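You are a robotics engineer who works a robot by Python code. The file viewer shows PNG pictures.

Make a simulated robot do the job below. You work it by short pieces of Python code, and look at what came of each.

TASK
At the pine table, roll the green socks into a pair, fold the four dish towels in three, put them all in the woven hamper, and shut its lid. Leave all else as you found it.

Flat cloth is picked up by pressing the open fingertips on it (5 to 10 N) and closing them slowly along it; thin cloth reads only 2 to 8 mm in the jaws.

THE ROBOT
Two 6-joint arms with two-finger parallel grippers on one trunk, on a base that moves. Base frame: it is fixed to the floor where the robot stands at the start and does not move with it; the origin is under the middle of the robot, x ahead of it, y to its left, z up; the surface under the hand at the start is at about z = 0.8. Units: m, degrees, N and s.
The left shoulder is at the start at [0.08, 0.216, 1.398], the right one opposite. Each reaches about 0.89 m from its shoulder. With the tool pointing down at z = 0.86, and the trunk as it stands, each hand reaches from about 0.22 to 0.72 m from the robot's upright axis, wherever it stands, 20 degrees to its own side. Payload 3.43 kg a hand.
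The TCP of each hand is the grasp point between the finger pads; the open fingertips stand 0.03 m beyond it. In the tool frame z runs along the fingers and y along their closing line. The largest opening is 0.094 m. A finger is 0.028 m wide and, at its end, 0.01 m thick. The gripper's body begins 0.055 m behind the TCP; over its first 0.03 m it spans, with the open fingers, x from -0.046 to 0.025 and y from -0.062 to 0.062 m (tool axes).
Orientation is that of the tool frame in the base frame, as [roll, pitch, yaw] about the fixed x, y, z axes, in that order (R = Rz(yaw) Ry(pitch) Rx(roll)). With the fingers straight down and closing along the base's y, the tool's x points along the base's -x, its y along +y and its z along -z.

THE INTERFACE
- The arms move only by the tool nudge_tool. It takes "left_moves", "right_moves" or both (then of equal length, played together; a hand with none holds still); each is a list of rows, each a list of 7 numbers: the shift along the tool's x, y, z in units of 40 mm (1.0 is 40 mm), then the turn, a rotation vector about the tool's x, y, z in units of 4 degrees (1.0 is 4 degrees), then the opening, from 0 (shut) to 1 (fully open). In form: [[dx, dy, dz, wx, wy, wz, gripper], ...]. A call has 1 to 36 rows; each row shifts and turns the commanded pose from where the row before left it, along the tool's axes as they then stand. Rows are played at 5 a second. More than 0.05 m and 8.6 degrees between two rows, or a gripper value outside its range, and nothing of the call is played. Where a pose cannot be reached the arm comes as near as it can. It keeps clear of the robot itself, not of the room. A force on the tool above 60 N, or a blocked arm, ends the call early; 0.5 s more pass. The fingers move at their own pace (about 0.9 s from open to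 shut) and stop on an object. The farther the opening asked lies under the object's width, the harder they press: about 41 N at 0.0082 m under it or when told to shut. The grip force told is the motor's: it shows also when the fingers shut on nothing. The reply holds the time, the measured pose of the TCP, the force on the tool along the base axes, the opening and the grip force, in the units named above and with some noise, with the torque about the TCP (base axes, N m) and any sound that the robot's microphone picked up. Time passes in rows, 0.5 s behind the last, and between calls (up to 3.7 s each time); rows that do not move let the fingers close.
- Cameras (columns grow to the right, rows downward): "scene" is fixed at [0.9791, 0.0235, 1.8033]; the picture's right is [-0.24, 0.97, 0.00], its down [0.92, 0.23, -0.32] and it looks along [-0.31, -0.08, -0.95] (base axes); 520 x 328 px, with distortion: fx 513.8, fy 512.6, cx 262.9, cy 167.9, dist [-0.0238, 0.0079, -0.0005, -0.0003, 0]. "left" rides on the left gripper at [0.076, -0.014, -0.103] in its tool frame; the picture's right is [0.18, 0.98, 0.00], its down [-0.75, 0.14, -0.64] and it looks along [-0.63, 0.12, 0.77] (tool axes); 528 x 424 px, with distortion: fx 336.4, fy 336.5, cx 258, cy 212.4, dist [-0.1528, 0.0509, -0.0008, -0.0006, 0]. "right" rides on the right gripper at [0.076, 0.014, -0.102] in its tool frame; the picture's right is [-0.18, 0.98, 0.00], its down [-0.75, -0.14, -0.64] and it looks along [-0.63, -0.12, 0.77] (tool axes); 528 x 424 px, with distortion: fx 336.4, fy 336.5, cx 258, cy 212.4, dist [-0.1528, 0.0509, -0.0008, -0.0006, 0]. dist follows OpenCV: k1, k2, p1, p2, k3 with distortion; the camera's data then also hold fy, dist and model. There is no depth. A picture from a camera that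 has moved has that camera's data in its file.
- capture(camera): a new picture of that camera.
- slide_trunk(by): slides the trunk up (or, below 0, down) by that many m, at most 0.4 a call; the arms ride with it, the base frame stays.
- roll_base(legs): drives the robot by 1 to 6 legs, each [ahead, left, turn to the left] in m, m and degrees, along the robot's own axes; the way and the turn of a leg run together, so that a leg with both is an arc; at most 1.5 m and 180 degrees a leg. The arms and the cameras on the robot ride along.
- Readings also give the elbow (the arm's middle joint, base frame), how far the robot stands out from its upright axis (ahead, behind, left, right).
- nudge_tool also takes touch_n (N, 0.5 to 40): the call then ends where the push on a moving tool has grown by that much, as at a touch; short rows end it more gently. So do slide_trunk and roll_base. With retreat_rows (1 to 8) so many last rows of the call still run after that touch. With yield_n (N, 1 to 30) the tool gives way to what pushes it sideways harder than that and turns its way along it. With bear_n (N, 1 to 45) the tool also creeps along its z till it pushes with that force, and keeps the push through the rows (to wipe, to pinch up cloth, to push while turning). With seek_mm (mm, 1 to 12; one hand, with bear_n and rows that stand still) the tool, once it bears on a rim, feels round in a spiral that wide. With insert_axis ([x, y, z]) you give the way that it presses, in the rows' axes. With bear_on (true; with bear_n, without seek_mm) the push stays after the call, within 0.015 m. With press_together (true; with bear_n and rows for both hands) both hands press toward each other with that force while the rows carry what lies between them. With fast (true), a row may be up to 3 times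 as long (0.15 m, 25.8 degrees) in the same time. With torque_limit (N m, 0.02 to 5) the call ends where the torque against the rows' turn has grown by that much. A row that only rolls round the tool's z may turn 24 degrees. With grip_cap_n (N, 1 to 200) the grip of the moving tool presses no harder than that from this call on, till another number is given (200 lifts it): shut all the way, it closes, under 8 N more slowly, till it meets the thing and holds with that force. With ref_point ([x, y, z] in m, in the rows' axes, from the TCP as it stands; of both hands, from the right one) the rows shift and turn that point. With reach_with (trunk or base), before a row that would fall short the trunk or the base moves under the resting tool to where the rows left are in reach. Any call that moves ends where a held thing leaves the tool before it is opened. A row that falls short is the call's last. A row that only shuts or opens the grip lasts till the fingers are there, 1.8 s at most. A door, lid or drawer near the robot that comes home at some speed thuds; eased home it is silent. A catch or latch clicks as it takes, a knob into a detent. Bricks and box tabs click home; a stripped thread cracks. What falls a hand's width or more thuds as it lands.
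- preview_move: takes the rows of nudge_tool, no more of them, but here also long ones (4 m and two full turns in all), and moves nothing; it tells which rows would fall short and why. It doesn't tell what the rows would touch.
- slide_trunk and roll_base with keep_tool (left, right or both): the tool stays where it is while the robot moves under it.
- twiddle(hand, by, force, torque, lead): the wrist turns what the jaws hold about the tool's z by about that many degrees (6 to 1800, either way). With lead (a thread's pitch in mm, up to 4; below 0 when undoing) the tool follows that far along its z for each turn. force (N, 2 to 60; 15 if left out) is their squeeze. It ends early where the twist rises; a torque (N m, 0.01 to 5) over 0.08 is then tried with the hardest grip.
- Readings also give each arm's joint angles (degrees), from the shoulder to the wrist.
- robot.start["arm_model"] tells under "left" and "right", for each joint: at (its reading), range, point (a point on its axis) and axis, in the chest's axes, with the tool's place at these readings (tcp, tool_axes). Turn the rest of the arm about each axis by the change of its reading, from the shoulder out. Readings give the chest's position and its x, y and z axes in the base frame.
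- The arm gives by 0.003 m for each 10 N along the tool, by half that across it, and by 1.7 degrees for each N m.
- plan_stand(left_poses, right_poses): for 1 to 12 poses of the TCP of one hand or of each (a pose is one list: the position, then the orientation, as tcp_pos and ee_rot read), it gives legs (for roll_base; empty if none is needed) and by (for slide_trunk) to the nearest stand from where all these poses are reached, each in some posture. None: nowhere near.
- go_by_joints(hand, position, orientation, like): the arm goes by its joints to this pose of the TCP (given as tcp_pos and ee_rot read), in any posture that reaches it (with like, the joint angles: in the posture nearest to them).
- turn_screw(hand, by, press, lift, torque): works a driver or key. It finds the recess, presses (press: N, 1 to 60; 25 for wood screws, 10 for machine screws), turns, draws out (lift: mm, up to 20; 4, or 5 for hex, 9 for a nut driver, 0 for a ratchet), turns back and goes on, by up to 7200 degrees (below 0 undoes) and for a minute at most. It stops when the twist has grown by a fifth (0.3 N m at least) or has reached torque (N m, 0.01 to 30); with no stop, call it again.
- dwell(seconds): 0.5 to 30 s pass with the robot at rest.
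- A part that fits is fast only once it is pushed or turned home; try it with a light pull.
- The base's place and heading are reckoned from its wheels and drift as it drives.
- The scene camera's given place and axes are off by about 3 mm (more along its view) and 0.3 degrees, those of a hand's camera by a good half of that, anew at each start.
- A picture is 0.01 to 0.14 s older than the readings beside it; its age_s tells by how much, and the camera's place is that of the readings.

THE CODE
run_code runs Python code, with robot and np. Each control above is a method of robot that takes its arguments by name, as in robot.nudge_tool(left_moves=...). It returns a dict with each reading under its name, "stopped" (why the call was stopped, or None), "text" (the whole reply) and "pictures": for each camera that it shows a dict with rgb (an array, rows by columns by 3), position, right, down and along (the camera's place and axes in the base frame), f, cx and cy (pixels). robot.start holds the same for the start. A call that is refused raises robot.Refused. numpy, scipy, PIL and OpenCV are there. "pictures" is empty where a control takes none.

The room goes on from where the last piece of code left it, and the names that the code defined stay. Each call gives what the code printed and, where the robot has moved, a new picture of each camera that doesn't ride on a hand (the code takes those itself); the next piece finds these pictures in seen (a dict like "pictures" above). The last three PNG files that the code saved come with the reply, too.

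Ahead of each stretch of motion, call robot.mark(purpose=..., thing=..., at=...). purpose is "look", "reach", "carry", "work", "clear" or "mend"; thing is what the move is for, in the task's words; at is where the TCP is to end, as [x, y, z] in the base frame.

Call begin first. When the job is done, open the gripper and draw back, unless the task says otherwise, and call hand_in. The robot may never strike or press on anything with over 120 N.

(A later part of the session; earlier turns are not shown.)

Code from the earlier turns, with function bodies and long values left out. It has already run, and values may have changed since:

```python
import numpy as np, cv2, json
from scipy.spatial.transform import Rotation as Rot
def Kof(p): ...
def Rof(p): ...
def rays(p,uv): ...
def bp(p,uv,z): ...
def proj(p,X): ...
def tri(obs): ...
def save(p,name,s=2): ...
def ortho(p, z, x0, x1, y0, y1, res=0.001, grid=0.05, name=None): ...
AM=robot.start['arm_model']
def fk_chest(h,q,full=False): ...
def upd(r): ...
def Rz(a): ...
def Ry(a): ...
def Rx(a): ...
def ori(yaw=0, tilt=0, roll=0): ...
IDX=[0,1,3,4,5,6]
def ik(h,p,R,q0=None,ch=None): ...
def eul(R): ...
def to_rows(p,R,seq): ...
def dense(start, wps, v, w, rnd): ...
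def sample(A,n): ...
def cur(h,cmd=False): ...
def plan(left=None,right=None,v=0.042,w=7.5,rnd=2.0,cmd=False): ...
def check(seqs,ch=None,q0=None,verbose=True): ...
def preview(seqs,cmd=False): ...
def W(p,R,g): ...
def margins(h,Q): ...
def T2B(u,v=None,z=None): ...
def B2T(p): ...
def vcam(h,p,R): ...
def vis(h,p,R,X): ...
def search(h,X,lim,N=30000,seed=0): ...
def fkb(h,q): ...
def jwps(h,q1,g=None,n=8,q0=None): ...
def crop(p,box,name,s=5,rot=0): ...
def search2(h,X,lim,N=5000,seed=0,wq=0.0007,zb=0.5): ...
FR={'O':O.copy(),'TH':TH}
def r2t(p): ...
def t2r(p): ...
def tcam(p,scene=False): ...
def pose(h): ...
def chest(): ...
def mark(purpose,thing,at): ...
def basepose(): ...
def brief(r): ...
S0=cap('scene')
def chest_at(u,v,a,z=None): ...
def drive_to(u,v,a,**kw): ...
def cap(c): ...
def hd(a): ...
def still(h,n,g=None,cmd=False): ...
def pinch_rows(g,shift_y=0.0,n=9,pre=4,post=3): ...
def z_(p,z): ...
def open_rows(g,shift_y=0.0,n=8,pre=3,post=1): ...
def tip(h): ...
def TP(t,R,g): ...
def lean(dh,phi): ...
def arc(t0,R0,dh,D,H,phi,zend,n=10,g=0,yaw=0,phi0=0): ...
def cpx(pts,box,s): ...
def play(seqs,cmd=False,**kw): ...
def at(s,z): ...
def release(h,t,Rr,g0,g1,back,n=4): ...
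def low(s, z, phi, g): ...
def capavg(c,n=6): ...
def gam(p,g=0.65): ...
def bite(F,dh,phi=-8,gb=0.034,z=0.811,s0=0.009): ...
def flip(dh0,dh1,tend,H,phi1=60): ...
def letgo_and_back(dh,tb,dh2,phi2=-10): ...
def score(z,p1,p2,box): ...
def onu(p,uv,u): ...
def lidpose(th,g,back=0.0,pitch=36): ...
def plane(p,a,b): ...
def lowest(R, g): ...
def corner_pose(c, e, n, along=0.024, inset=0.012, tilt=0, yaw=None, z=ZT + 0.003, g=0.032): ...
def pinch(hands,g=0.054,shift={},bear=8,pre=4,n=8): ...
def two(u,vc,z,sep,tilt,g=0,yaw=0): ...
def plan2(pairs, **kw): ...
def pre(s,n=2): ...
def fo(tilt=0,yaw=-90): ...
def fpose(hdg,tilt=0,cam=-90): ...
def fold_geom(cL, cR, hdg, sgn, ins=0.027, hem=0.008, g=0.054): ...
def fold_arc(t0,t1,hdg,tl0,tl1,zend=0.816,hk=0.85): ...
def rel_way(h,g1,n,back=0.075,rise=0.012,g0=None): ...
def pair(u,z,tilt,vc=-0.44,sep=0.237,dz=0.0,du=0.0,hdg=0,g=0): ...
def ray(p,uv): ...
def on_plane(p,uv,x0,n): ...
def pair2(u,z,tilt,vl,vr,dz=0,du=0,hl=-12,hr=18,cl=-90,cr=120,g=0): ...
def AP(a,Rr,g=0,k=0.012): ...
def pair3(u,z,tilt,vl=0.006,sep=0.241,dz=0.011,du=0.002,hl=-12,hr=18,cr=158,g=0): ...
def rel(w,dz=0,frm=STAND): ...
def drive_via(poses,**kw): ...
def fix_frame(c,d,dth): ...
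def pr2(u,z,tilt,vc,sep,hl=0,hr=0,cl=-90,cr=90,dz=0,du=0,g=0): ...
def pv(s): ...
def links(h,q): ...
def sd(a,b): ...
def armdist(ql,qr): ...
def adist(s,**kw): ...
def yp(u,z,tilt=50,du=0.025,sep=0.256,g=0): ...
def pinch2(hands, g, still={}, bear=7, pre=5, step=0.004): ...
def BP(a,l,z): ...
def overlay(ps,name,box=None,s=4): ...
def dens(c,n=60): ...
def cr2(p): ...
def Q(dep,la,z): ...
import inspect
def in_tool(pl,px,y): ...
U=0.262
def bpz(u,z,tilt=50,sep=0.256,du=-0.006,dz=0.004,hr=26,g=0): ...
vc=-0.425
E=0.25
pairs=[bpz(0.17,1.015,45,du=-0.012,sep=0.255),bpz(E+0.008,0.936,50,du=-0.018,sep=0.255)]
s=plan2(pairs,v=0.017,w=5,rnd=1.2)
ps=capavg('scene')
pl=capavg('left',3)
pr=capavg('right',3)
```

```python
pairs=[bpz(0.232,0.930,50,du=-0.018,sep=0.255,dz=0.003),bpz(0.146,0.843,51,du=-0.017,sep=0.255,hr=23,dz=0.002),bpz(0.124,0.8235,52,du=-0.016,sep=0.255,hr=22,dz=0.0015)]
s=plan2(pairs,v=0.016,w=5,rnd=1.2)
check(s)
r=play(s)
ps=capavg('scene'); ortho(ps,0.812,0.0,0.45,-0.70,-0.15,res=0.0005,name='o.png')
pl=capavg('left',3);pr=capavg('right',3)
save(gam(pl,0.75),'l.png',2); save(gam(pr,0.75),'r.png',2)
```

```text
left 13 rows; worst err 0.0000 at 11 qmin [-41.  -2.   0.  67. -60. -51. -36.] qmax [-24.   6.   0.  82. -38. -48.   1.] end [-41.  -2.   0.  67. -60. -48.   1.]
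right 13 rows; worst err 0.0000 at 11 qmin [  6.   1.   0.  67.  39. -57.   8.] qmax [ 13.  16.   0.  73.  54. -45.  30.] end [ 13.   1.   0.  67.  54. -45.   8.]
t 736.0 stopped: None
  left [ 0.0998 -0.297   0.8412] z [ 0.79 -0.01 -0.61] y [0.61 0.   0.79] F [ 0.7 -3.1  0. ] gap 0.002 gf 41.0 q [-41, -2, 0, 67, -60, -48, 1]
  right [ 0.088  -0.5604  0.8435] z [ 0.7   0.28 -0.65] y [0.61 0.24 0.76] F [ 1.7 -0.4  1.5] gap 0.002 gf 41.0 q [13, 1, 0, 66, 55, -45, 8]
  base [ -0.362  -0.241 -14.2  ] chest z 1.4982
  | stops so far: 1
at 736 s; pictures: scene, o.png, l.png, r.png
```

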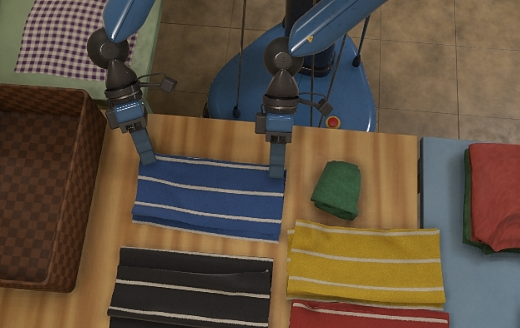

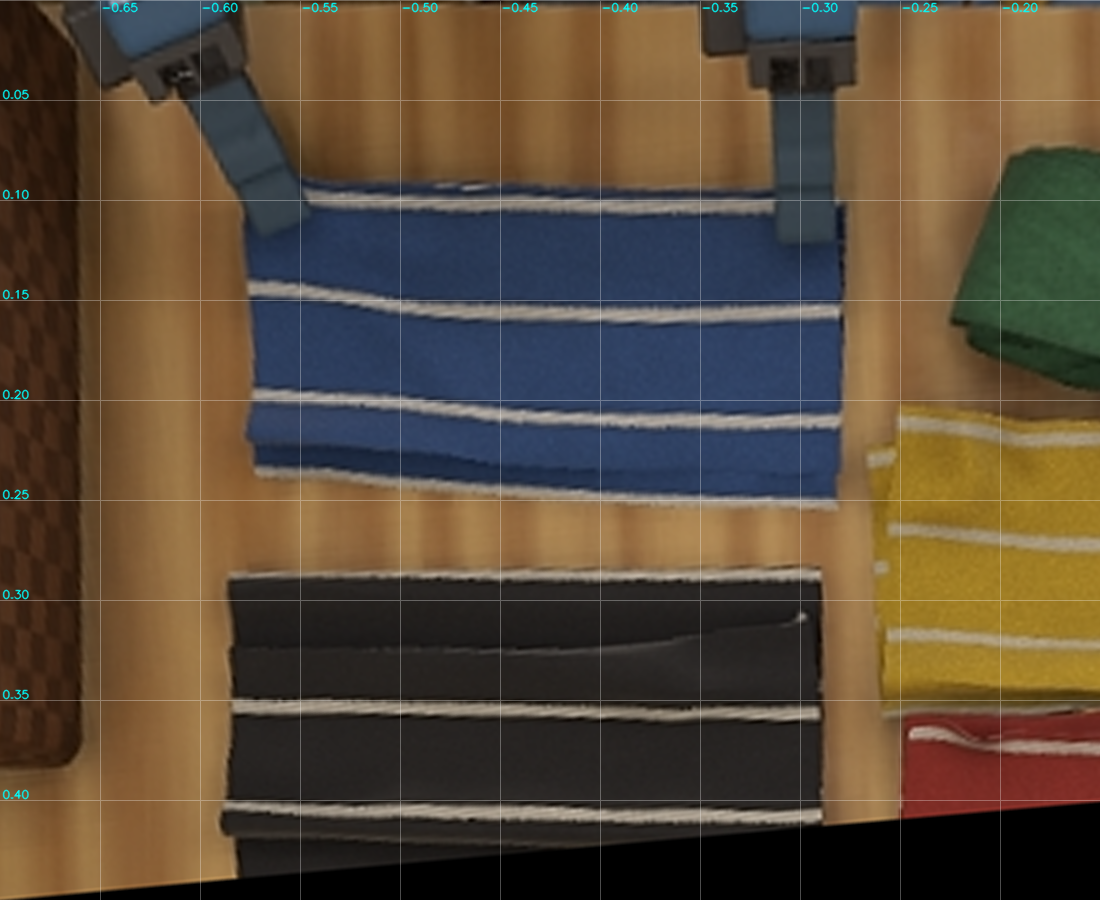

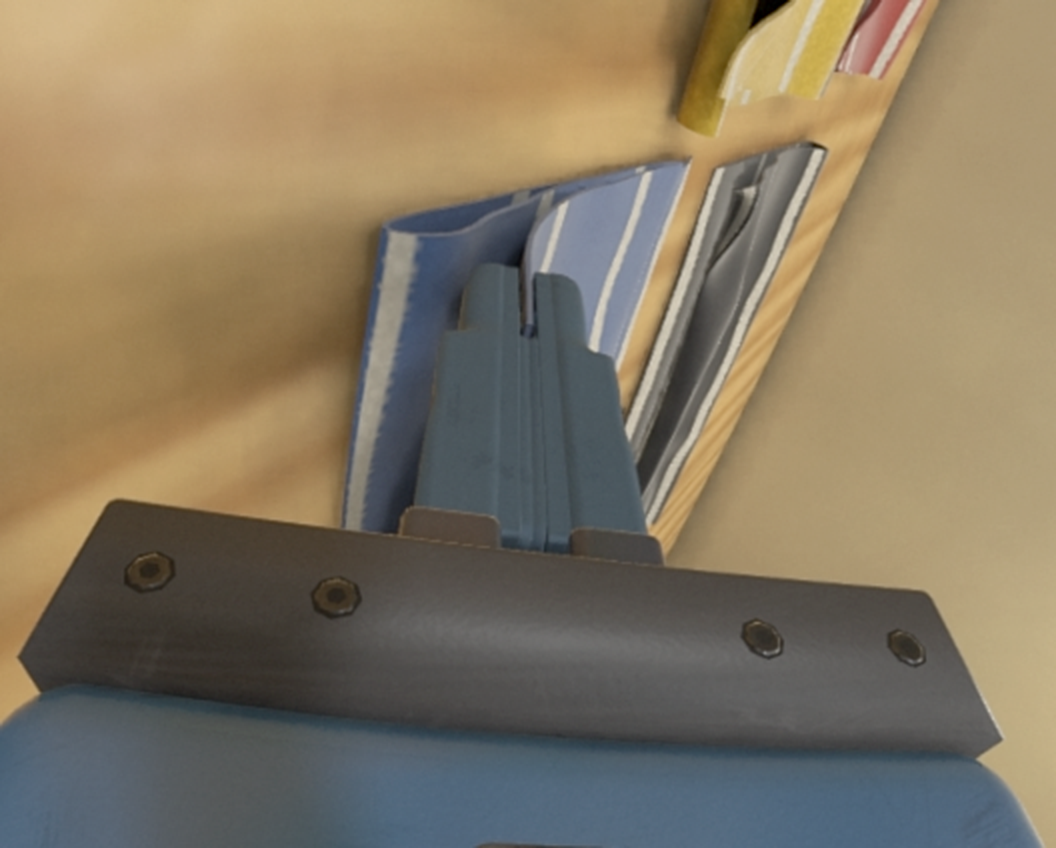

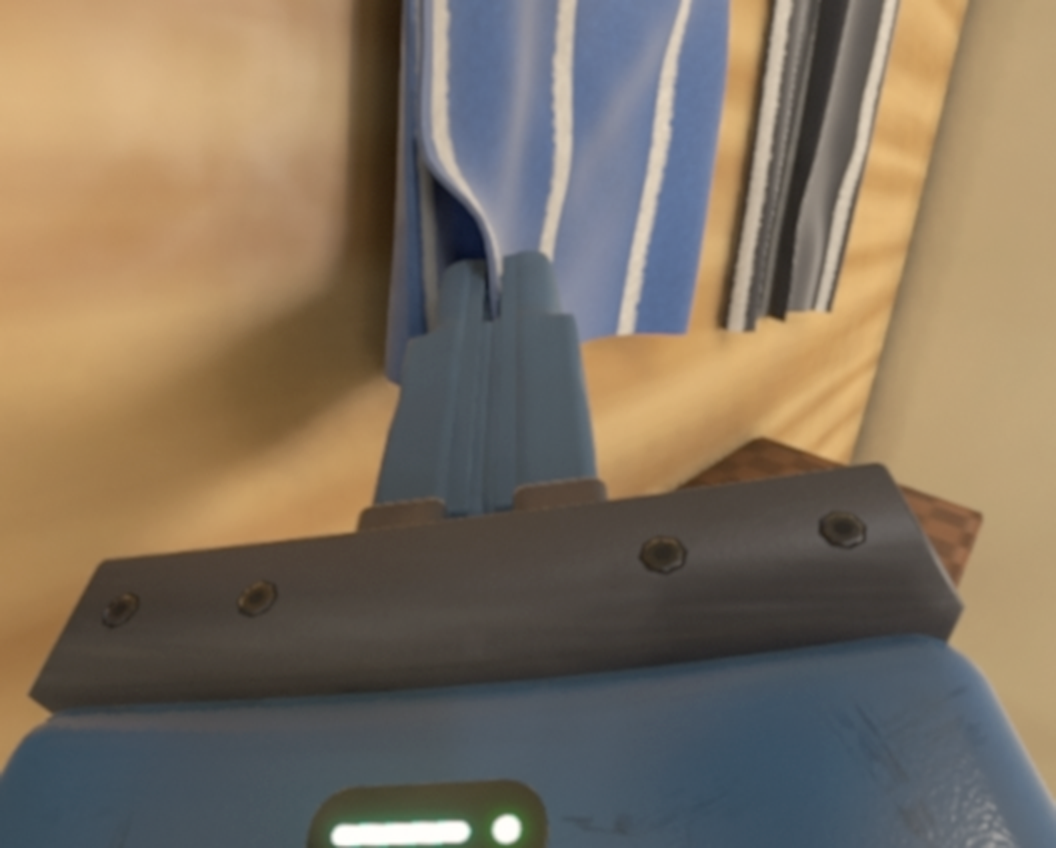

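```python
print(type(S0), list(S0.keys())[:30] if isinstance(S0,dict) else '')
p0=robot.start['pictures']['scene']
save(gam(p0,0.8),'s0.png',2)
save(gam(ps,0.7),'s.png',2)
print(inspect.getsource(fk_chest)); print(AM['left']['point'],AM['left']['tcp'],AM['left']['at'])
print(FR)
```

```text
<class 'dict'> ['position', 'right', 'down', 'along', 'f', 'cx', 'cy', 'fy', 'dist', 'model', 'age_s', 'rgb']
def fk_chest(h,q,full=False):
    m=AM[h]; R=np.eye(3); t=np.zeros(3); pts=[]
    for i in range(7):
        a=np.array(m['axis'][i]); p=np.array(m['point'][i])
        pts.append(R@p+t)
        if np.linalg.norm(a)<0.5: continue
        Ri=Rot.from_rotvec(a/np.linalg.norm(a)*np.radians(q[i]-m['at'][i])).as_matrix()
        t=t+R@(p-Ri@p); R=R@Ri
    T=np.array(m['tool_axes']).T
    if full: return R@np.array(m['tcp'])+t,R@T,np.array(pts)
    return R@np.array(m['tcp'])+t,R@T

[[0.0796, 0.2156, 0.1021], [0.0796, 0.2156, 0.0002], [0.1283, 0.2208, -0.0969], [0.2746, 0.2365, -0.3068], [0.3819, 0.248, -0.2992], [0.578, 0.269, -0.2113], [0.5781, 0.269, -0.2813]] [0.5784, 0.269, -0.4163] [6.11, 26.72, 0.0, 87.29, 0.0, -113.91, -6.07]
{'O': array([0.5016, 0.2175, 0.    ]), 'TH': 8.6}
at 736 s; pictures: s0.png, s.png
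```

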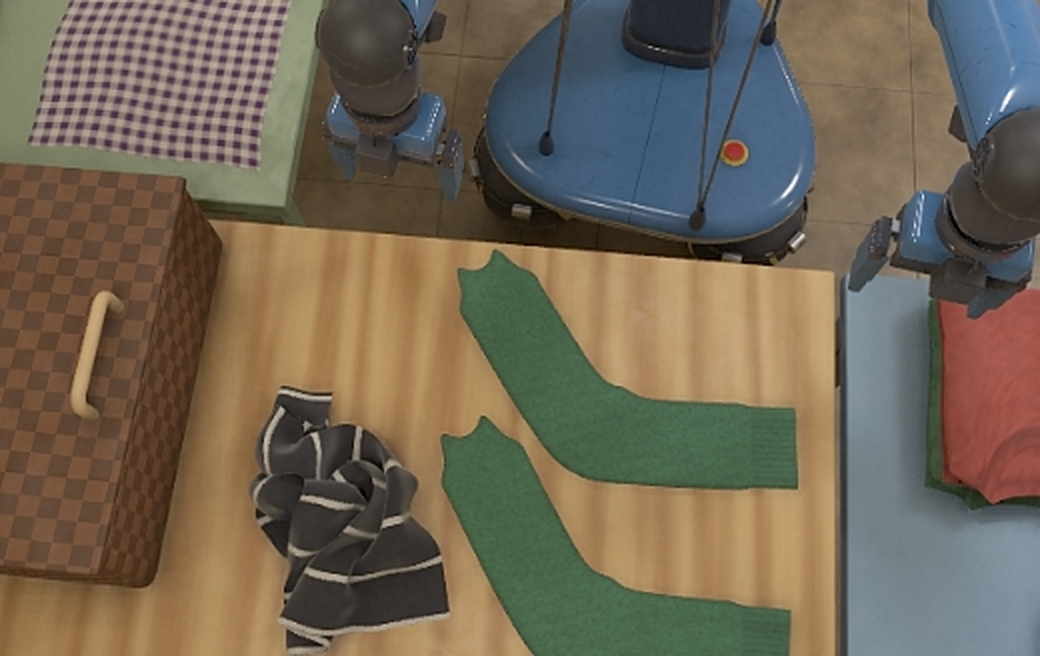

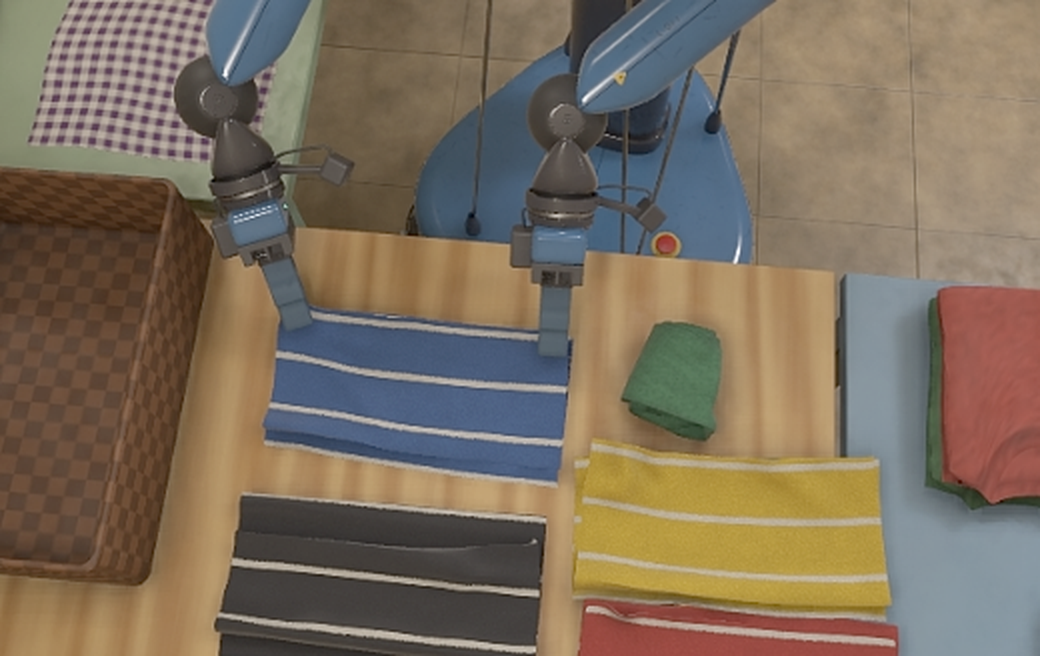

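```python
p0=dict(robot.start['pictures']['scene'])
u_,v_,a_=basepose()
# scene camera now, expressed in the robot's own axes
def own(p):
    q=dict(p); Rm=Rz(-a_)
    q['position']=Rm@(np.array(p['position'])-[u_,v_,0])
    for k in ('right','down','along'): q[k]=Rm@np.array(p[k])
    return q
p1=own(ps)
print('stop button',tri([(p0,(735/2,151/2)),(p1,(665/2,243/2))]))
print('rod foot R',tri([(p0,(546/2,145/2)),(p1,(473/2,224/2))]))
print('rod foot rearL',tri([(p0,(768/2,35/2)),(p1,(713/2,123/2))]))
for z in (0.2,0.25,0.3): print(z,bp(p0,(697/2,217/2),z),bp(p0,(546/2,145/2),z))
ortho(gam(p0,0.7),0.2,-0.4,0.4,-0.45,0.45,name='o.png')
ortho(gam(p0,0.7),0.07,-0.4,0.4,-0.45,0.45,name='o2.png')
for px in [(568,0),(712,0),(775,0)]:
    print([bp(p0,(px[0]/2,px[1]/2),z)[0].round(3) for z in (0.6,0.7,0.8)])
```

```text
stop button (array([0.1318, 0.1422, 0.3801]), [0.009897190691747333, 0.009897190691747408])
rod foot R (array([ 0.195 , -0.1442,  0.3791]), [0.00678259576802304, 0.006782595768023174])
rod foot rearL (array([-0.075 ,  0.1543,  0.4038]), [0.010348687943469883, 0.010348687943469832])
0.2 [[0.1746 0.125  0.2   ]] [[ 0.1021 -0.1592  0.2   ]]
0.25 [[0.1997 0.1218 0.25  ]] [[ 0.1295 -0.1535  0.25  ]]
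0.3 [[0.2248 0.1186 0.3   ]] [[ 0.1568 -0.1478  0.3   ]]
[array([ 0.092, -0.138,  0.6  ]), array([ 0.165, -0.124,  0.7  ]), array([ 0.239, -0.111,  0.8  ])]
[array([0.043, 0.057, 0.6  ]), array([0.12 , 0.054, 0.7  ]), array([0.198, 0.051, 0.8  ])]
[array([0.021, 0.142, 0.6  ]), array([0.101, 0.132, 0.7  ]), array([0.18 , 0.122, 0.8  ])]
at 736 s; pictures: o.png, o2.png
```

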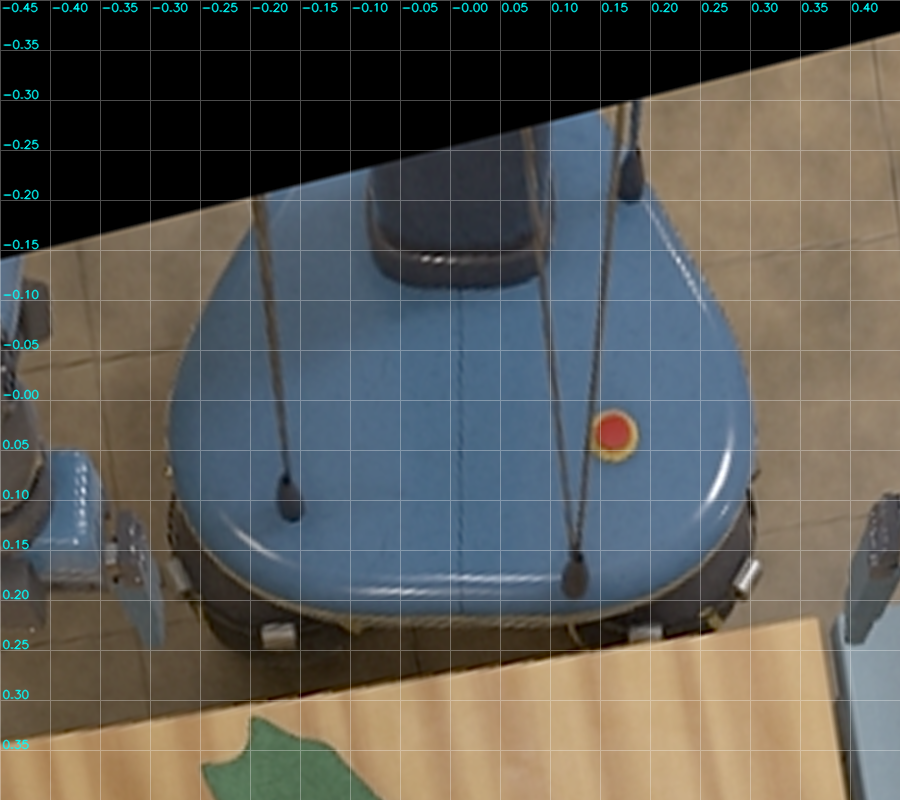

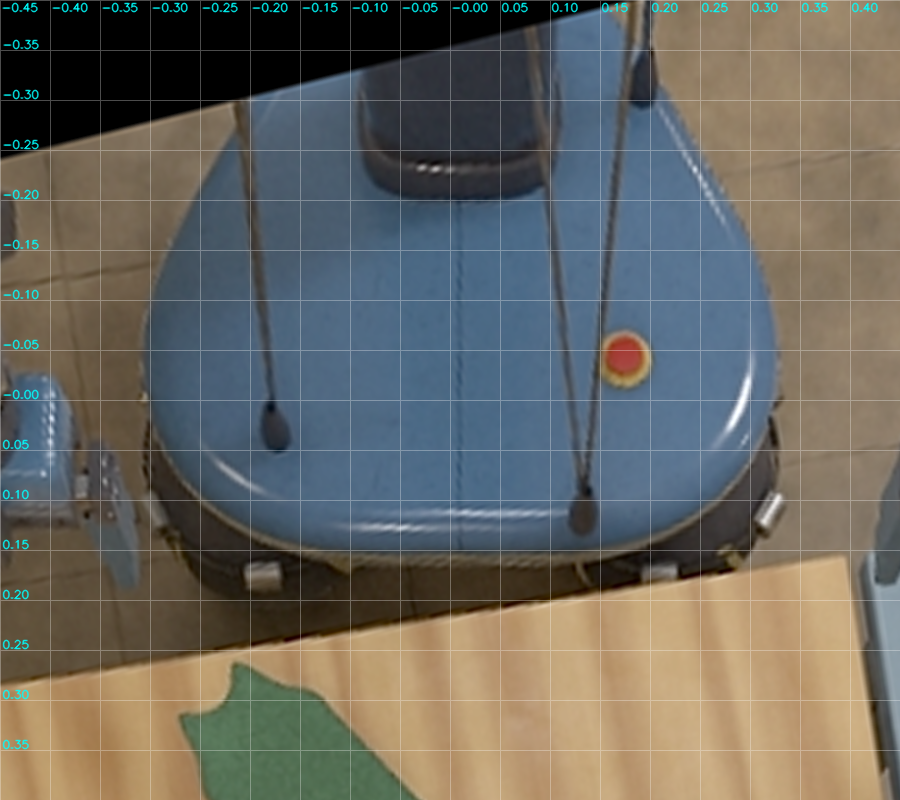

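```python
def pl_(p,a,b):
    d=rays(p,[a,b]); nn=np.cross(d[0],d[1]); nn/=np.linalg.norm(nn); return nn,nn@p['position']
def line2(A,B):
    out=[]
    for z in (0.3,0.4,0.6,0.8):
        M=np.array([A[0][:2],B[0][:2]]); b=np.array([A[1]-A[0][2]*z,B[1]-B[0][2]*z]); out.append(np.r_[np.linalg.solve(M,b),z].round(3))
    return out,np.degrees(np.arccos(abs(A[0]@B[0])))
print(line2(pl_(p0,(546/2,135/2),(568/2,0)),pl_(p1,(473/2,212/2),(488/2,0))))
print(line2(pl_(p0,(699/2,205/2),(716/2,0)),pl_(p1,(623/2,250/2),(627/2,105/2))))
print(line2(pl_(p0,(701/2,205/2),(772/2,0)),pl_(p1,(639/2,250/2),(690/2,72/2))))
print(p0['position'],p1['position'])
crop(gam(p0,0.6),(220,0,420,140),'s0.png',6)
crop(gam(ps,0.6),(190,0,390,140),'s.png',6)
```

```text
([array([ 0.242, -0.142,  0.3  ]), array([ 0.233, -0.137,  0.4  ]), array([ 0.213, -0.126,  0.6  ]), array([ 0.194, -0.115,  0.8  ])], np.float64(11.041787614287218))
([array([0.318, 0.131, 0.3  ]), array([0.294, 0.116, 0.4  ]), array([0.246, 0.086, 0.6  ]), array([0.198, 0.056, 0.8  ])], np.float64(9.688152921574764))
([array([0.32 , 0.108, 0.3  ]), array([0.309, 0.108, 0.4  ]), array([0.286, 0.109, 0.6  ]), array([0.263, 0.11 , 0.8  ])], np.float64(8.8772362605255))
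[0.9791 0.0235 1.8033] [0.7866 0.1432 1.8033]
at 736 s; pictures: s0.png, s.png
```

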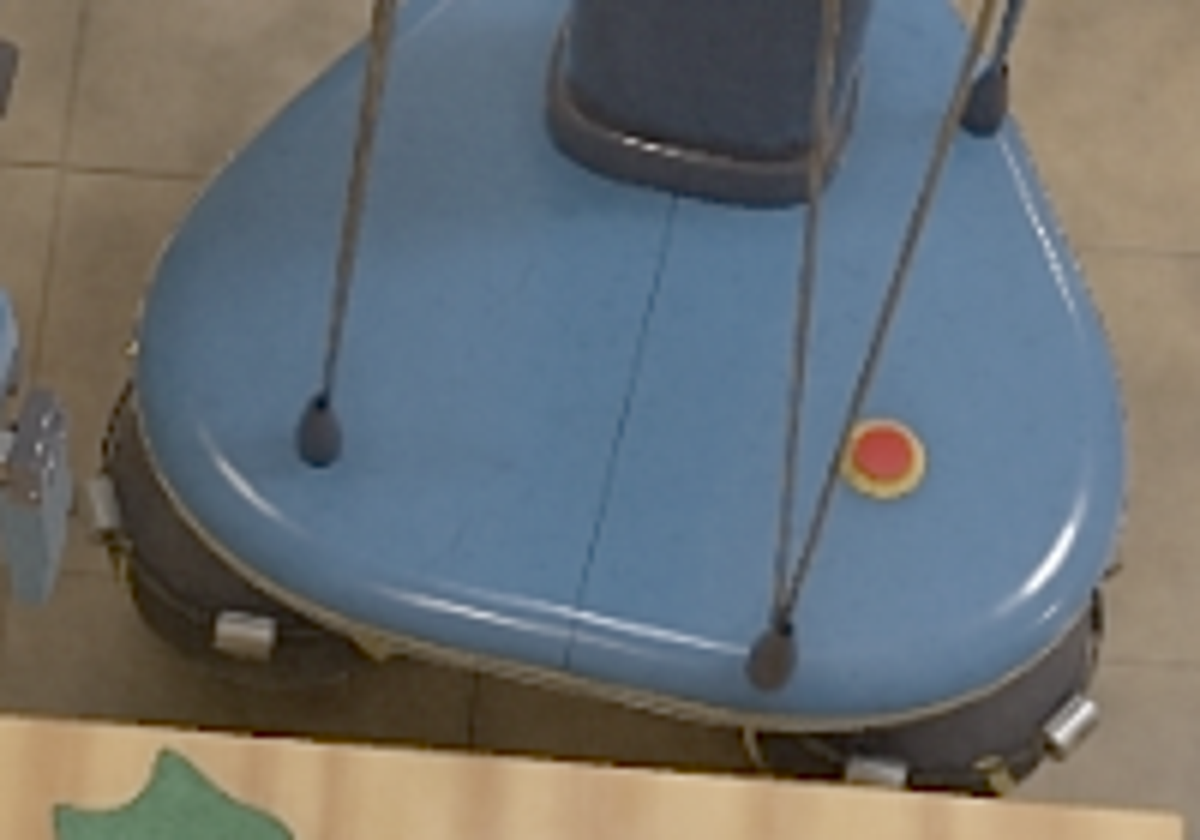

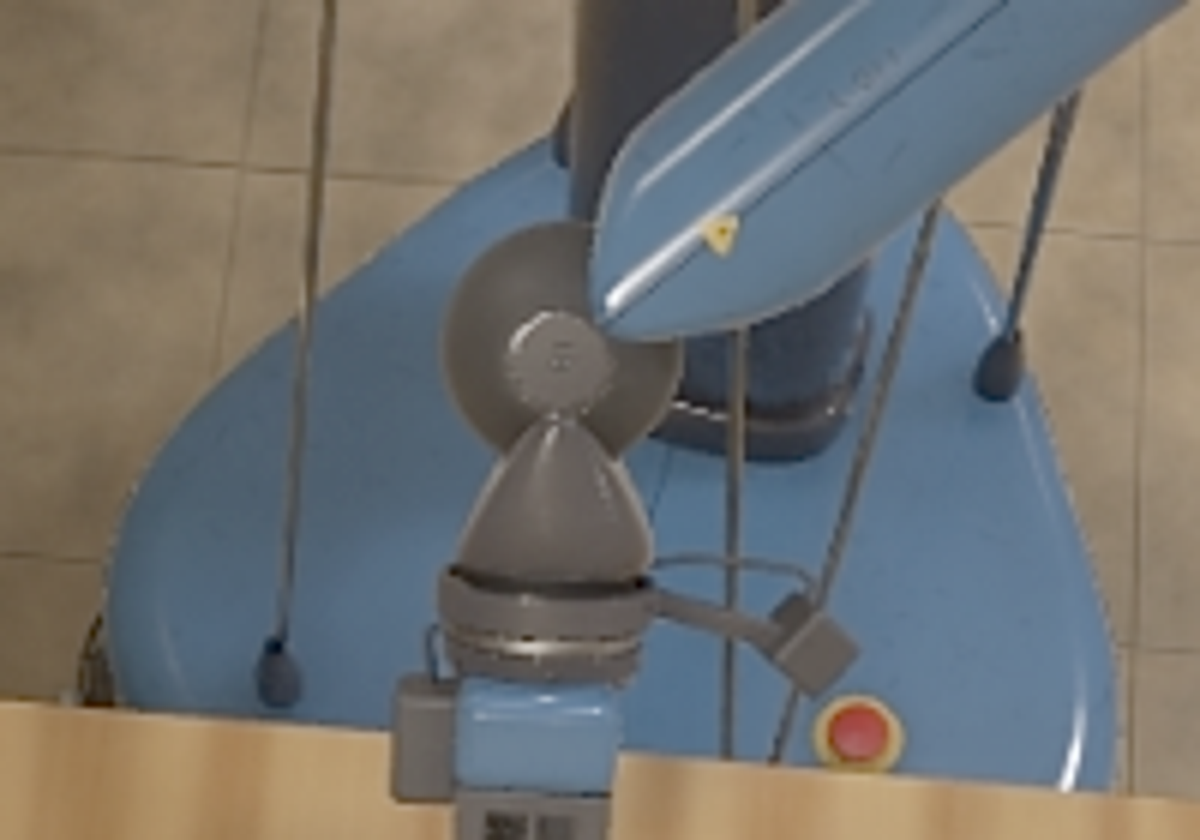

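```python
HU=0.1995
def pk(ue,vc,sep=0.25,z=0.802,tilt=4,bite=0.05,cr=90,a=0,g=0.05):
    c=np.array([ue+bite/2-0.004,vc,z]); e=hd(a+90)
    return TP(c+e*sep/2,fpose(a,tilt,-90),g/0.094),TP(c-e*sep/2,fpose(a,tilt,cr),g/0.094)
def pc(v,z,tilt,sep=0.25,cr=90,g=0,uc=HU,a=-90):
    c=np.array([uc,v,z]); e=hd(a+90)
    return TP(c+e*sep/2,fpose(a,tilt,-90),g),TP(c-e*sep/2,fpose(a,tilt,cr),g)
RG=np.array(AM['left']['range'])
def ikm(h,p,R,ch):
    best=None
    for q7 in (-120,0,120):
        q,e=ik(h,p,R,[0,10,0,80,0,-90,q7],ch)
        m=min(min(q[i]-RG[i,0],RG[i,1]-q[i]) for i in IDX)
        if e<1e-3: return q,m
    return q,-100*e-1
def stand(b,z,sets,verbose=False):
    ch=chest_at(*b,z); out=[]
    for name,prs in sets.items():
        ms=[]
        for L,Rr in prs:
            ql,ml=ikm('left',L[0],L[1],ch); qr,mr=ikm('right',Rr[0],Rr[1],ch)
            ms.append(min(ml,mr))
            if verbose: print(name,ql.round().astype(int),qr.round().astype(int),round(float(armdist(ql,qr)[0]),3))
        out.append(round(float(min(ms))))
    return out
def mk(cr): return {'blue':[pk(0.093,-0.428,cr=cr),pk(0.093,-0.428,z=1.0,tilt=15,cr=cr)],'black':[pk(0.283,-0.44,cr=cr),pk(0.283,-0.44,z=1.0,tilt=15,cr=cr)],
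      'place':[pc(-0.78,1.10,18,cr=cr),pc(-0.86,0.94,18,cr=cr),pc(-0.745,0.82,5,cr=cr)]}
for b,z in [((-0.23,-0.31,-45),1.25),((-0.23,-0.31,-55),1.25),((-0.25,-0.33,-55),1.25)]:
    for cr in (90,-90):
        print(b,z,cr,stand(b,z,mk(cr),verbose=True))
```

```text
blue [   8  -29    0  147   -3 -115  -54] [-25 -19   0  98  75 -25 172] 0.315
blue [ -22  -19    0  147  -40 -115  -44] [ -48   22    0  133  -50 -115  172] 0.156
black [  27   -2    0  125   -1 -115  -73] [-41  48   0  48   0 -92 -94] 0.251
black [  23    2    0  147  -10 -115  -75] [ -40   51    0   79    1 -115  -94] 0.253
place [  1  91   0   2  34 -88 172] [ -25   33    0  121  -38 -115  -50] 0.273
place [ -14   68    0   31    9  -84 -121] [ -12   30    0  103  -18 -115  -45] 0.217
place [ -11   49    0   50    3  -95 -124] [ -18   19    0  102   -5 -115  -30] 0.21
(-0.23, -0.31, -45) 1.25 90 [-31, -10, -21]
blue [   8  -29    0  147   -3 -115  -54] [ -40   15    0  105    0 -115   86] 0.246
blue [ -22  -19    0  147  -40 -115  -44] [ -40   16    0  132    2 -115   86] 0.164
black [  27   -2    0  125   -1 -115  -73] [-41  48   0  48   0 -92  86] 0.251
black [  23    2    0  147  -10 -115  -75] [ -40   51    0   79    1 -115   86] 0.253
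place [  1  91   0   2  34 -88 172] [ -25   33    0  121  -38 -115  130] 0.272
place [ -14   68    0   31    9  -84 -121] [ -12   30    0  103  -18 -115  135] 0.217
place [ -11   49    0   50    3  -95 -124] [ -18   19    0  102   -5 -115  150] 0.21
(-0.23, -0.31, -45) 1.25 -90 [-19, -10, -21]
blue [  29  -33    0  147   -2 -113  -64] [ -48   21    0   97    1 -113  -96] 0.241
blue [ -10  -25    0  147  -41 -115  -43] [ -54   25    0  126  -43 -115  172] 0.164
black [  43   -6    0  128   -1 -115  -78] [-54  70   0   2 164  67  95] 0.199
black [  39    0    0  147   -8 -115  -80] [ -49   57    0   67    2 -109  -95] 0.247
place [  -1   57    0   82  -12 -115  172] [ -33   39    0  110  -34 -115  -48] 0.19
place [  -3   56    0   56    9  -96 -119] [ -22   37    0   92  -17 -115  -43] 0.214
place [   0   40    0   66    3 -103 -124] [ -28   26    0   92   -5 -115  -30] 0.206
(-0.23, -0.31, -55) 1.25 90 [-30, -11, -24]
blue [  29  -33    0  147   -2 -113  -64] [ -48   21    0   97    1 -113   84] 0.241
blue [ -10  -25    0  147  -41 -115  -43] [ -47   23    0  123    3 -115   85] 0.149
black [  43   -6    0  128   -1 -115  -78] [-49  66   0  12   0 -74  84] 0.251
black [  39    0    0  147   -8 -115  -80] [ -49   57    0   67    2 -109   85] 0.247
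place [  -1   57    0   82  -12 -115  172] [ -33   39    0  110  -34 -115  132] 0.19
place [  -3   56    0   56    9  -96 -119] [ -22   37    0   92  -17 -115  137] 0.214
place [   0   40    0   66    3 -103 -124] [ -28   26    0   92   -5 -115  150] 0.206
(-0.23, -0.31, -55) 1.25 -90 [-20, -11, -24]
blue [  41  -32    0  147   -1 -114  -76] [ -51   23    0   92    0 -112  -94] 0.247
blue [   7  -21    0  147  -37 -115  -58] [ -57   28    0  123  -43 -115  172] 0.184
black [  47   -3    0  126   -1 -115  -82] [-56  70   0   2 164  65  97] 0.2
black [  45    1    0  147   -5 -115  -83] [ -51   60    0   60    1 -105  -94] 0.251
place [   2   57    0   81  -10 -115  172] [ -36   41    0  107  -34 -115  -45] 0.186
place [  -1   55    0   58   10  -98 -122] [ -25   38    0   90  -18 -115  -40] 0.209
place [   3   40    0   68    3 -103 -127] [ -31   27    0   89   -5 -114  -26] 0.199
(-0.25, -0.33, -55) 1.25 90 [-31, -10, -23]
blue [  41  -32    0  147   -1 -114  -76] [ -51   23    0   92    0 -112   86] 0.246
blue [   7  -21    0  147  -37 -115  -58] [ -50   26    0  119    2 -115   87] 0.145
black [  47   -3    0  126   -1 -115  -82] [-51  66   0  12   0 -72  86] 0.25
black [  45    1    0  147   -5 -115  -83] [ -51   60    0   60    1 -105   86] 0.251
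place [   2   57    0   81  -10 -115  172] [ -36   41    0  107  -34 -115  135] 0.186
place [  -1   55    0   58   10  -98 -122] [ -25   38    0   90  -18 -115  140] 0.209
place [   3   40    0   68    3 -103 -127] [ -31   27    0   89   -5 -114  154] 0.199
(-0.25, -0.33, -55) 1.25 -90 [-20, -10, -23]
at 736 s; pictures: none, as the robot has not moved
```

```python
import time,itertools
t0=time.time()
def ikm(h,p,R,ch):
    q,e=ik(h,p,R,[0,20,0,80,0,-90,-60 if h=='left' else -60],ch)
    m=min(min(q[i]-RG[i,0],RG[i,1]-q[i]) for i in IDX)
    return (q,m) if e<1e-3 else (q,-100*e-1)
def mk(cr=90): return {'blue':[pk(0.093,-0.428,cr=cr),pk(0.11,-0.43,z=0.98,tilt=20,cr=cr,a=-10)],'black':[pk(0.283,-0.44,cr=cr),pk(0.26,-0.44,z=0.98,tilt=20,cr=cr,a=-10)],
      'place':[pc(-0.62,1.08,25,cr=cr,a=-70),pc(-0.80,1.08,25,cr=cr),pc(-0.86,0.94,20,cr=cr),pc(-0.745,0.82,5,cr=cr)]}
res=[]
for u,v,a,z in itertools.product((-0.30,-0.24),(-0.27,-0.33,-0.39),(-25,-35,-45,-55),(1.36,1.42,1.48)):
    o=stand((u,v,a),z,mk()); res.append((min(o),u,v,a,z,o))
res.sort(key=lambda x:-x[5][2])
for x in res[:25]: print(x)
print(time.time()-t0)
```

```text
(-10, -0.24, -0.39, -55, 1.48, [5, -10, 1])
(-11, -0.3, -0.39, -55, 1.42, [0, -11, -2])
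(-8, -0.24, -0.39, -45, 1.48, [6, -8, -2])
(-12, -0.3, -0.33, -55, 1.42, [0, -12, -3])
(-9, -0.3, -0.39, -45, 1.42, [1, -9, -3])
(-14, -0.3, -0.39, -55, 1.48, [-2, -14, -3])
(-7, -0.24, -0.33, -55, 1.42, [-4, -7, -3])
(-10, -0.24, -0.33, -55, 1.48, [5, -10, -3])
(-10, -0.3, -0.27, -55, 1.36, [-4, -10, -4])
(-9, -0.3, -0.33, -55, 1.36, [-5, -9, -4])
(-7, -0.24, -0.27, -55, 1.36, [-7, -5, -4])
(-8, -0.24, -0.27, -55, 1.42, [-3, -8, -4])
(-5, -0.24, -0.33, -45, 1.42, [-3, -5, -4])
(-5, -0.24, -0.39, -45, 1.42, [-3, -5, -4])
(-7, -0.24, -0.39, -55, 1.42, [-4, -7, -4])
(-7, -0.3, -0.33, -45, 1.36, [-4, -7, -5])
(-9, -0.3, -0.33, -45, 1.42, [2, -9, -5])
(-6, -0.3, -0.39, -35, 1.42, [4, -6, -5])
(-12, -0.3, -0.39, -45, 1.48, [11, -12, -5])
(-9, -0.3, -0.39, -55, 1.36, [-5, -9, -5])
(-5, -0.24, -0.27, -45, 1.36, [-5, -3, -5])
(-9, -0.24, -0.33, -55, 1.36, [-9, -5, -5])
(-5, -0.24, -0.39, -35, 1.42, [-2, -2, -5])
(-5, -0.24, -0.39, -35, 1.48, [8, -5, -5])
(-12, -0.3, -0.27, -55, 1.42, [2, -12, -6])
16.329284191131592
at 736 s; pictures: none, as the robot has not moved
```

```python
def pc(v,z,tilt,sep=0.24,cr=90,g=0,uc=HU,a=-90,ll=0,lr=0,dz=0):
    # ll, lr: lean of each hand along the held edge (body toward the right hand's side)
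    c=np.array([uc,v,z]); e=hd(a+90); ax=hd(a)
    L=Rot.from_rotvec(ax*np.radians(ll)).as_matrix()@fpose(a,tilt,-90); Rr=Rot.from_rotvec(ax*np.radians(lr)).as_matrix()@fpose(a,tilt,cr)
    return TP(c+e*sep/2,L,g),TP(c-e*sep/2+[0,0,dz],Rr,g)
print(pc(-0.8,1,0,ll=20)[0][1][:,2])
def mkp(ll,lr=0,cr=90): return {'place':[pc(-0.62,1.07,30,cr=cr,a=-70,ll=ll,lr=lr),pc(-0.80,1.07,30,cr=cr,ll=ll,lr=lr),pc(-0.86,0.94,22,cr=cr,ll=ll,lr=lr),pc(-0.745,0.82,5,cr=cr,ll=ll,lr=lr)]}
for b,z in [((-0.24,-0.33,-55),1.44),((-0.24,-0.33,-65),1.44),((-0.24,-0.31,-55),1.40)]:
    for ll in (0,15):
        print(b,z,ll,stand(b,z,mkp(ll),verbose=True))
```

```text
[ 0.342   0.     -0.9397]
place [  21    9    0  124   18 -106 -117] [ -51   18    0  110  -29 -112  -39] 0.21
place [   4   34    0   84   19  -93 -124] [ -35   26    0   97  -30 -109  -33] 0.193
place [  -1   47    0   39   13  -68 -127] [-26  27   0  74 -19 -90 -31] 0.201
place [   2   50    0   12    4  -58 -128] [-30  24   0  59  -5 -82 -24] 0.209
(-0.24, -0.33, -55) 1.44 0 [3]
place [  13    4    0  128    2  -99 -121] [ -51   18    0  110  -29 -112  -39] 0.174
place [   0   29    0   91    6  -87 -127] [ -35   26    0   97  -30 -109  -33] 0.162
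place [  -6   39    0   53   -2  -65 -122] [-26  27   0  74 -19 -90 -31] 0.16
place [  -4   34    0   42  -11  -64 -118] [-30  24   0  59  -5 -82 -24] 0.155
(-0.24, -0.33, -55) 1.44 15 [3]
place [  36    5    0  129   20 -109 -120] [ -58   22    0  103  -28 -108  -40] 0.202
place [  17   29    0   93   20  -98 -125] [ -44   32    0   87  -29 -105  -33] 0.191
place [  11   37    0   57   13  -76 -127] [-35  35   0  61 -19 -85 -30] 0.195
place [  14   32    0   46    3  -75 -129] [-39  34   0  44  -5 -75 -25] 0.193
(-0.24, -0.33, -65) 1.44 0 [6]
place [  28    0    0  133    5 -100 -125] [ -58   22    0  103  -28 -108  -40] 0.169
place [  12   23    0  100    7  -91 -129] [ -44   32    0   87  -29 -105  -33] 0.16
place [   6   31    0   67   -1  -71 -124] [-35  35   0  61 -19 -85 -30] 0.158
place [   8   25    0   58  -10  -70 -121] [-39  34   0  44  -5 -75 -25] 0.151
(-0.24, -0.33, -65) 1.44 15 [7]
place [  18   14    0  125   17 -112 -113] [ -48   21    0  113  -30 -115  -45] 0.218
place [   3   39    0   82   18  -96 -122] [ -33   30    0   98  -30 -113  -38] 0.199
place [  -2   50    0   39   12  -71 -125] [-24  30   0  77 -19 -94 -35] 0.202
place [   0   45    0   30    3  -71 -126] [-28  25   0  66  -4 -89 -27] 0.202
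(-0.24, -0.31, -55) 1.4 0 [-1]
place [  11   10    0  129    1 -106 -119] [ -48   21    0  113  -30 -115  -45] 0.179
place [  -2   34    0   90    5  -91 -126] [ -33   30    0   98  -30 -113  -38] 0.165
place [  -7   42    0   53   -2  -69 -121] [-24  30   0  77 -19 -94 -35] 0.162
place [  -5   35    0   48  -11  -71 -118] [-28  25   0  66  -4 -89 -27] 0.156
(-0.24, -0.31, -55) 1.4 15 [-1]
at 736 s; pictures: none, as the robot has not moved
```

```python
def relway(h,hdg,tilt,cam):
    t=tip(h); Rm=pose(h)[1]; z=Rm[:,2]
    return [TP(t+[0,0,0.005],Rm,0.22),TP(t+[0,0,0.007]-0.016*z,Rm,0.25),TP(t+[0,0,0.007]-0.044*z,fpose(hdg,tilt-6,cam),0.28)]
L,Rr=pk(0.094,-0.428,sep=0.244,z=0.905,tilt=3,a=-1.5)
s1=plan2(list(zip(relway('left',0,52,-90),relway('right',22,49,-90))),v=0.011,rnd=1.0)
s1={h:[(*cur(h)[:2],0.1),(s1[h][0][0],s1[h][0][1],0.2)]+s1[h] for h in s1}
check(s1)
print(stand(basepose(),1.44,{'blue':[pk(0.094,-0.428,sep=0.244,tilt=3),pk(0.094,-0.428,sep=0.244,tilt=15,z=0.98)]},verbose=True))
```

```text
left 8 rows; worst err 0.0000 at 0 qmin [-44.  -8.   0.  67. -61. -57. -12.] qmax [-41.  -2.   0.  83. -47. -48.   1.] end [-44.  -8.   0.  83. -47. -57. -12.]
right 8 rows; worst err 0.0000 at 5 qmin [ 13.  -5.   0.  66.  41. -56.   8.] qmax [ 15.   1.   0.  83.  55. -45.  21.] end [ 15.  -5.   0.  83.  41. -56.  21.]
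blue [-23  11   0  76  -2 -84 -53] [  -4   16    0   69    1  -82 -100] 0.24
blue [ -27    8    0  111  -10 -107  -52] [  -3   10    0  108    3 -103 -100] 0.24
[8]
at 736 s; pictures: none, as the robot has not moved
```

```python
mark('clear','blue dish towel',s1['left'][-1][0])
r=play(s1)
ps=capavg('scene'); ortho(ps,0.812,0.0,0.45,-0.70,-0.15,res=0.0005,name='o.png')
pl=capavg('left',3);pr=capavg('right',3)
save(gam(pl,0.75),'l.png',2); save(gam(pr,0.75),'r.png',2)
```

```text
t 739.4 stopped: None
  left [ 0.0671 -0.2969  0.8788] z [ 0.72 -0.   -0.69] y [ 0.69 -0.    0.72] F [ 1.1 -2.6 -0.8] gap 0.0249 gf 0.0 q [-44, -8, 0, 84, -46, -58, -13]
  right [ 0.0585 -0.5716  0.8816] z [ 0.64  0.25 -0.73] y [0.68 0.27 0.68] F [ 1.8  0.6 -0.6] gap 0.0267 gf 0.1 q [15, -5, 0, 83, 40, -55, 21]
  base [ -0.362  -0.241 -14.2  ] chest z 1.4982
  | stops so far: 1
at 739 s; pictures: scene, o.png, l.png, r.png
```

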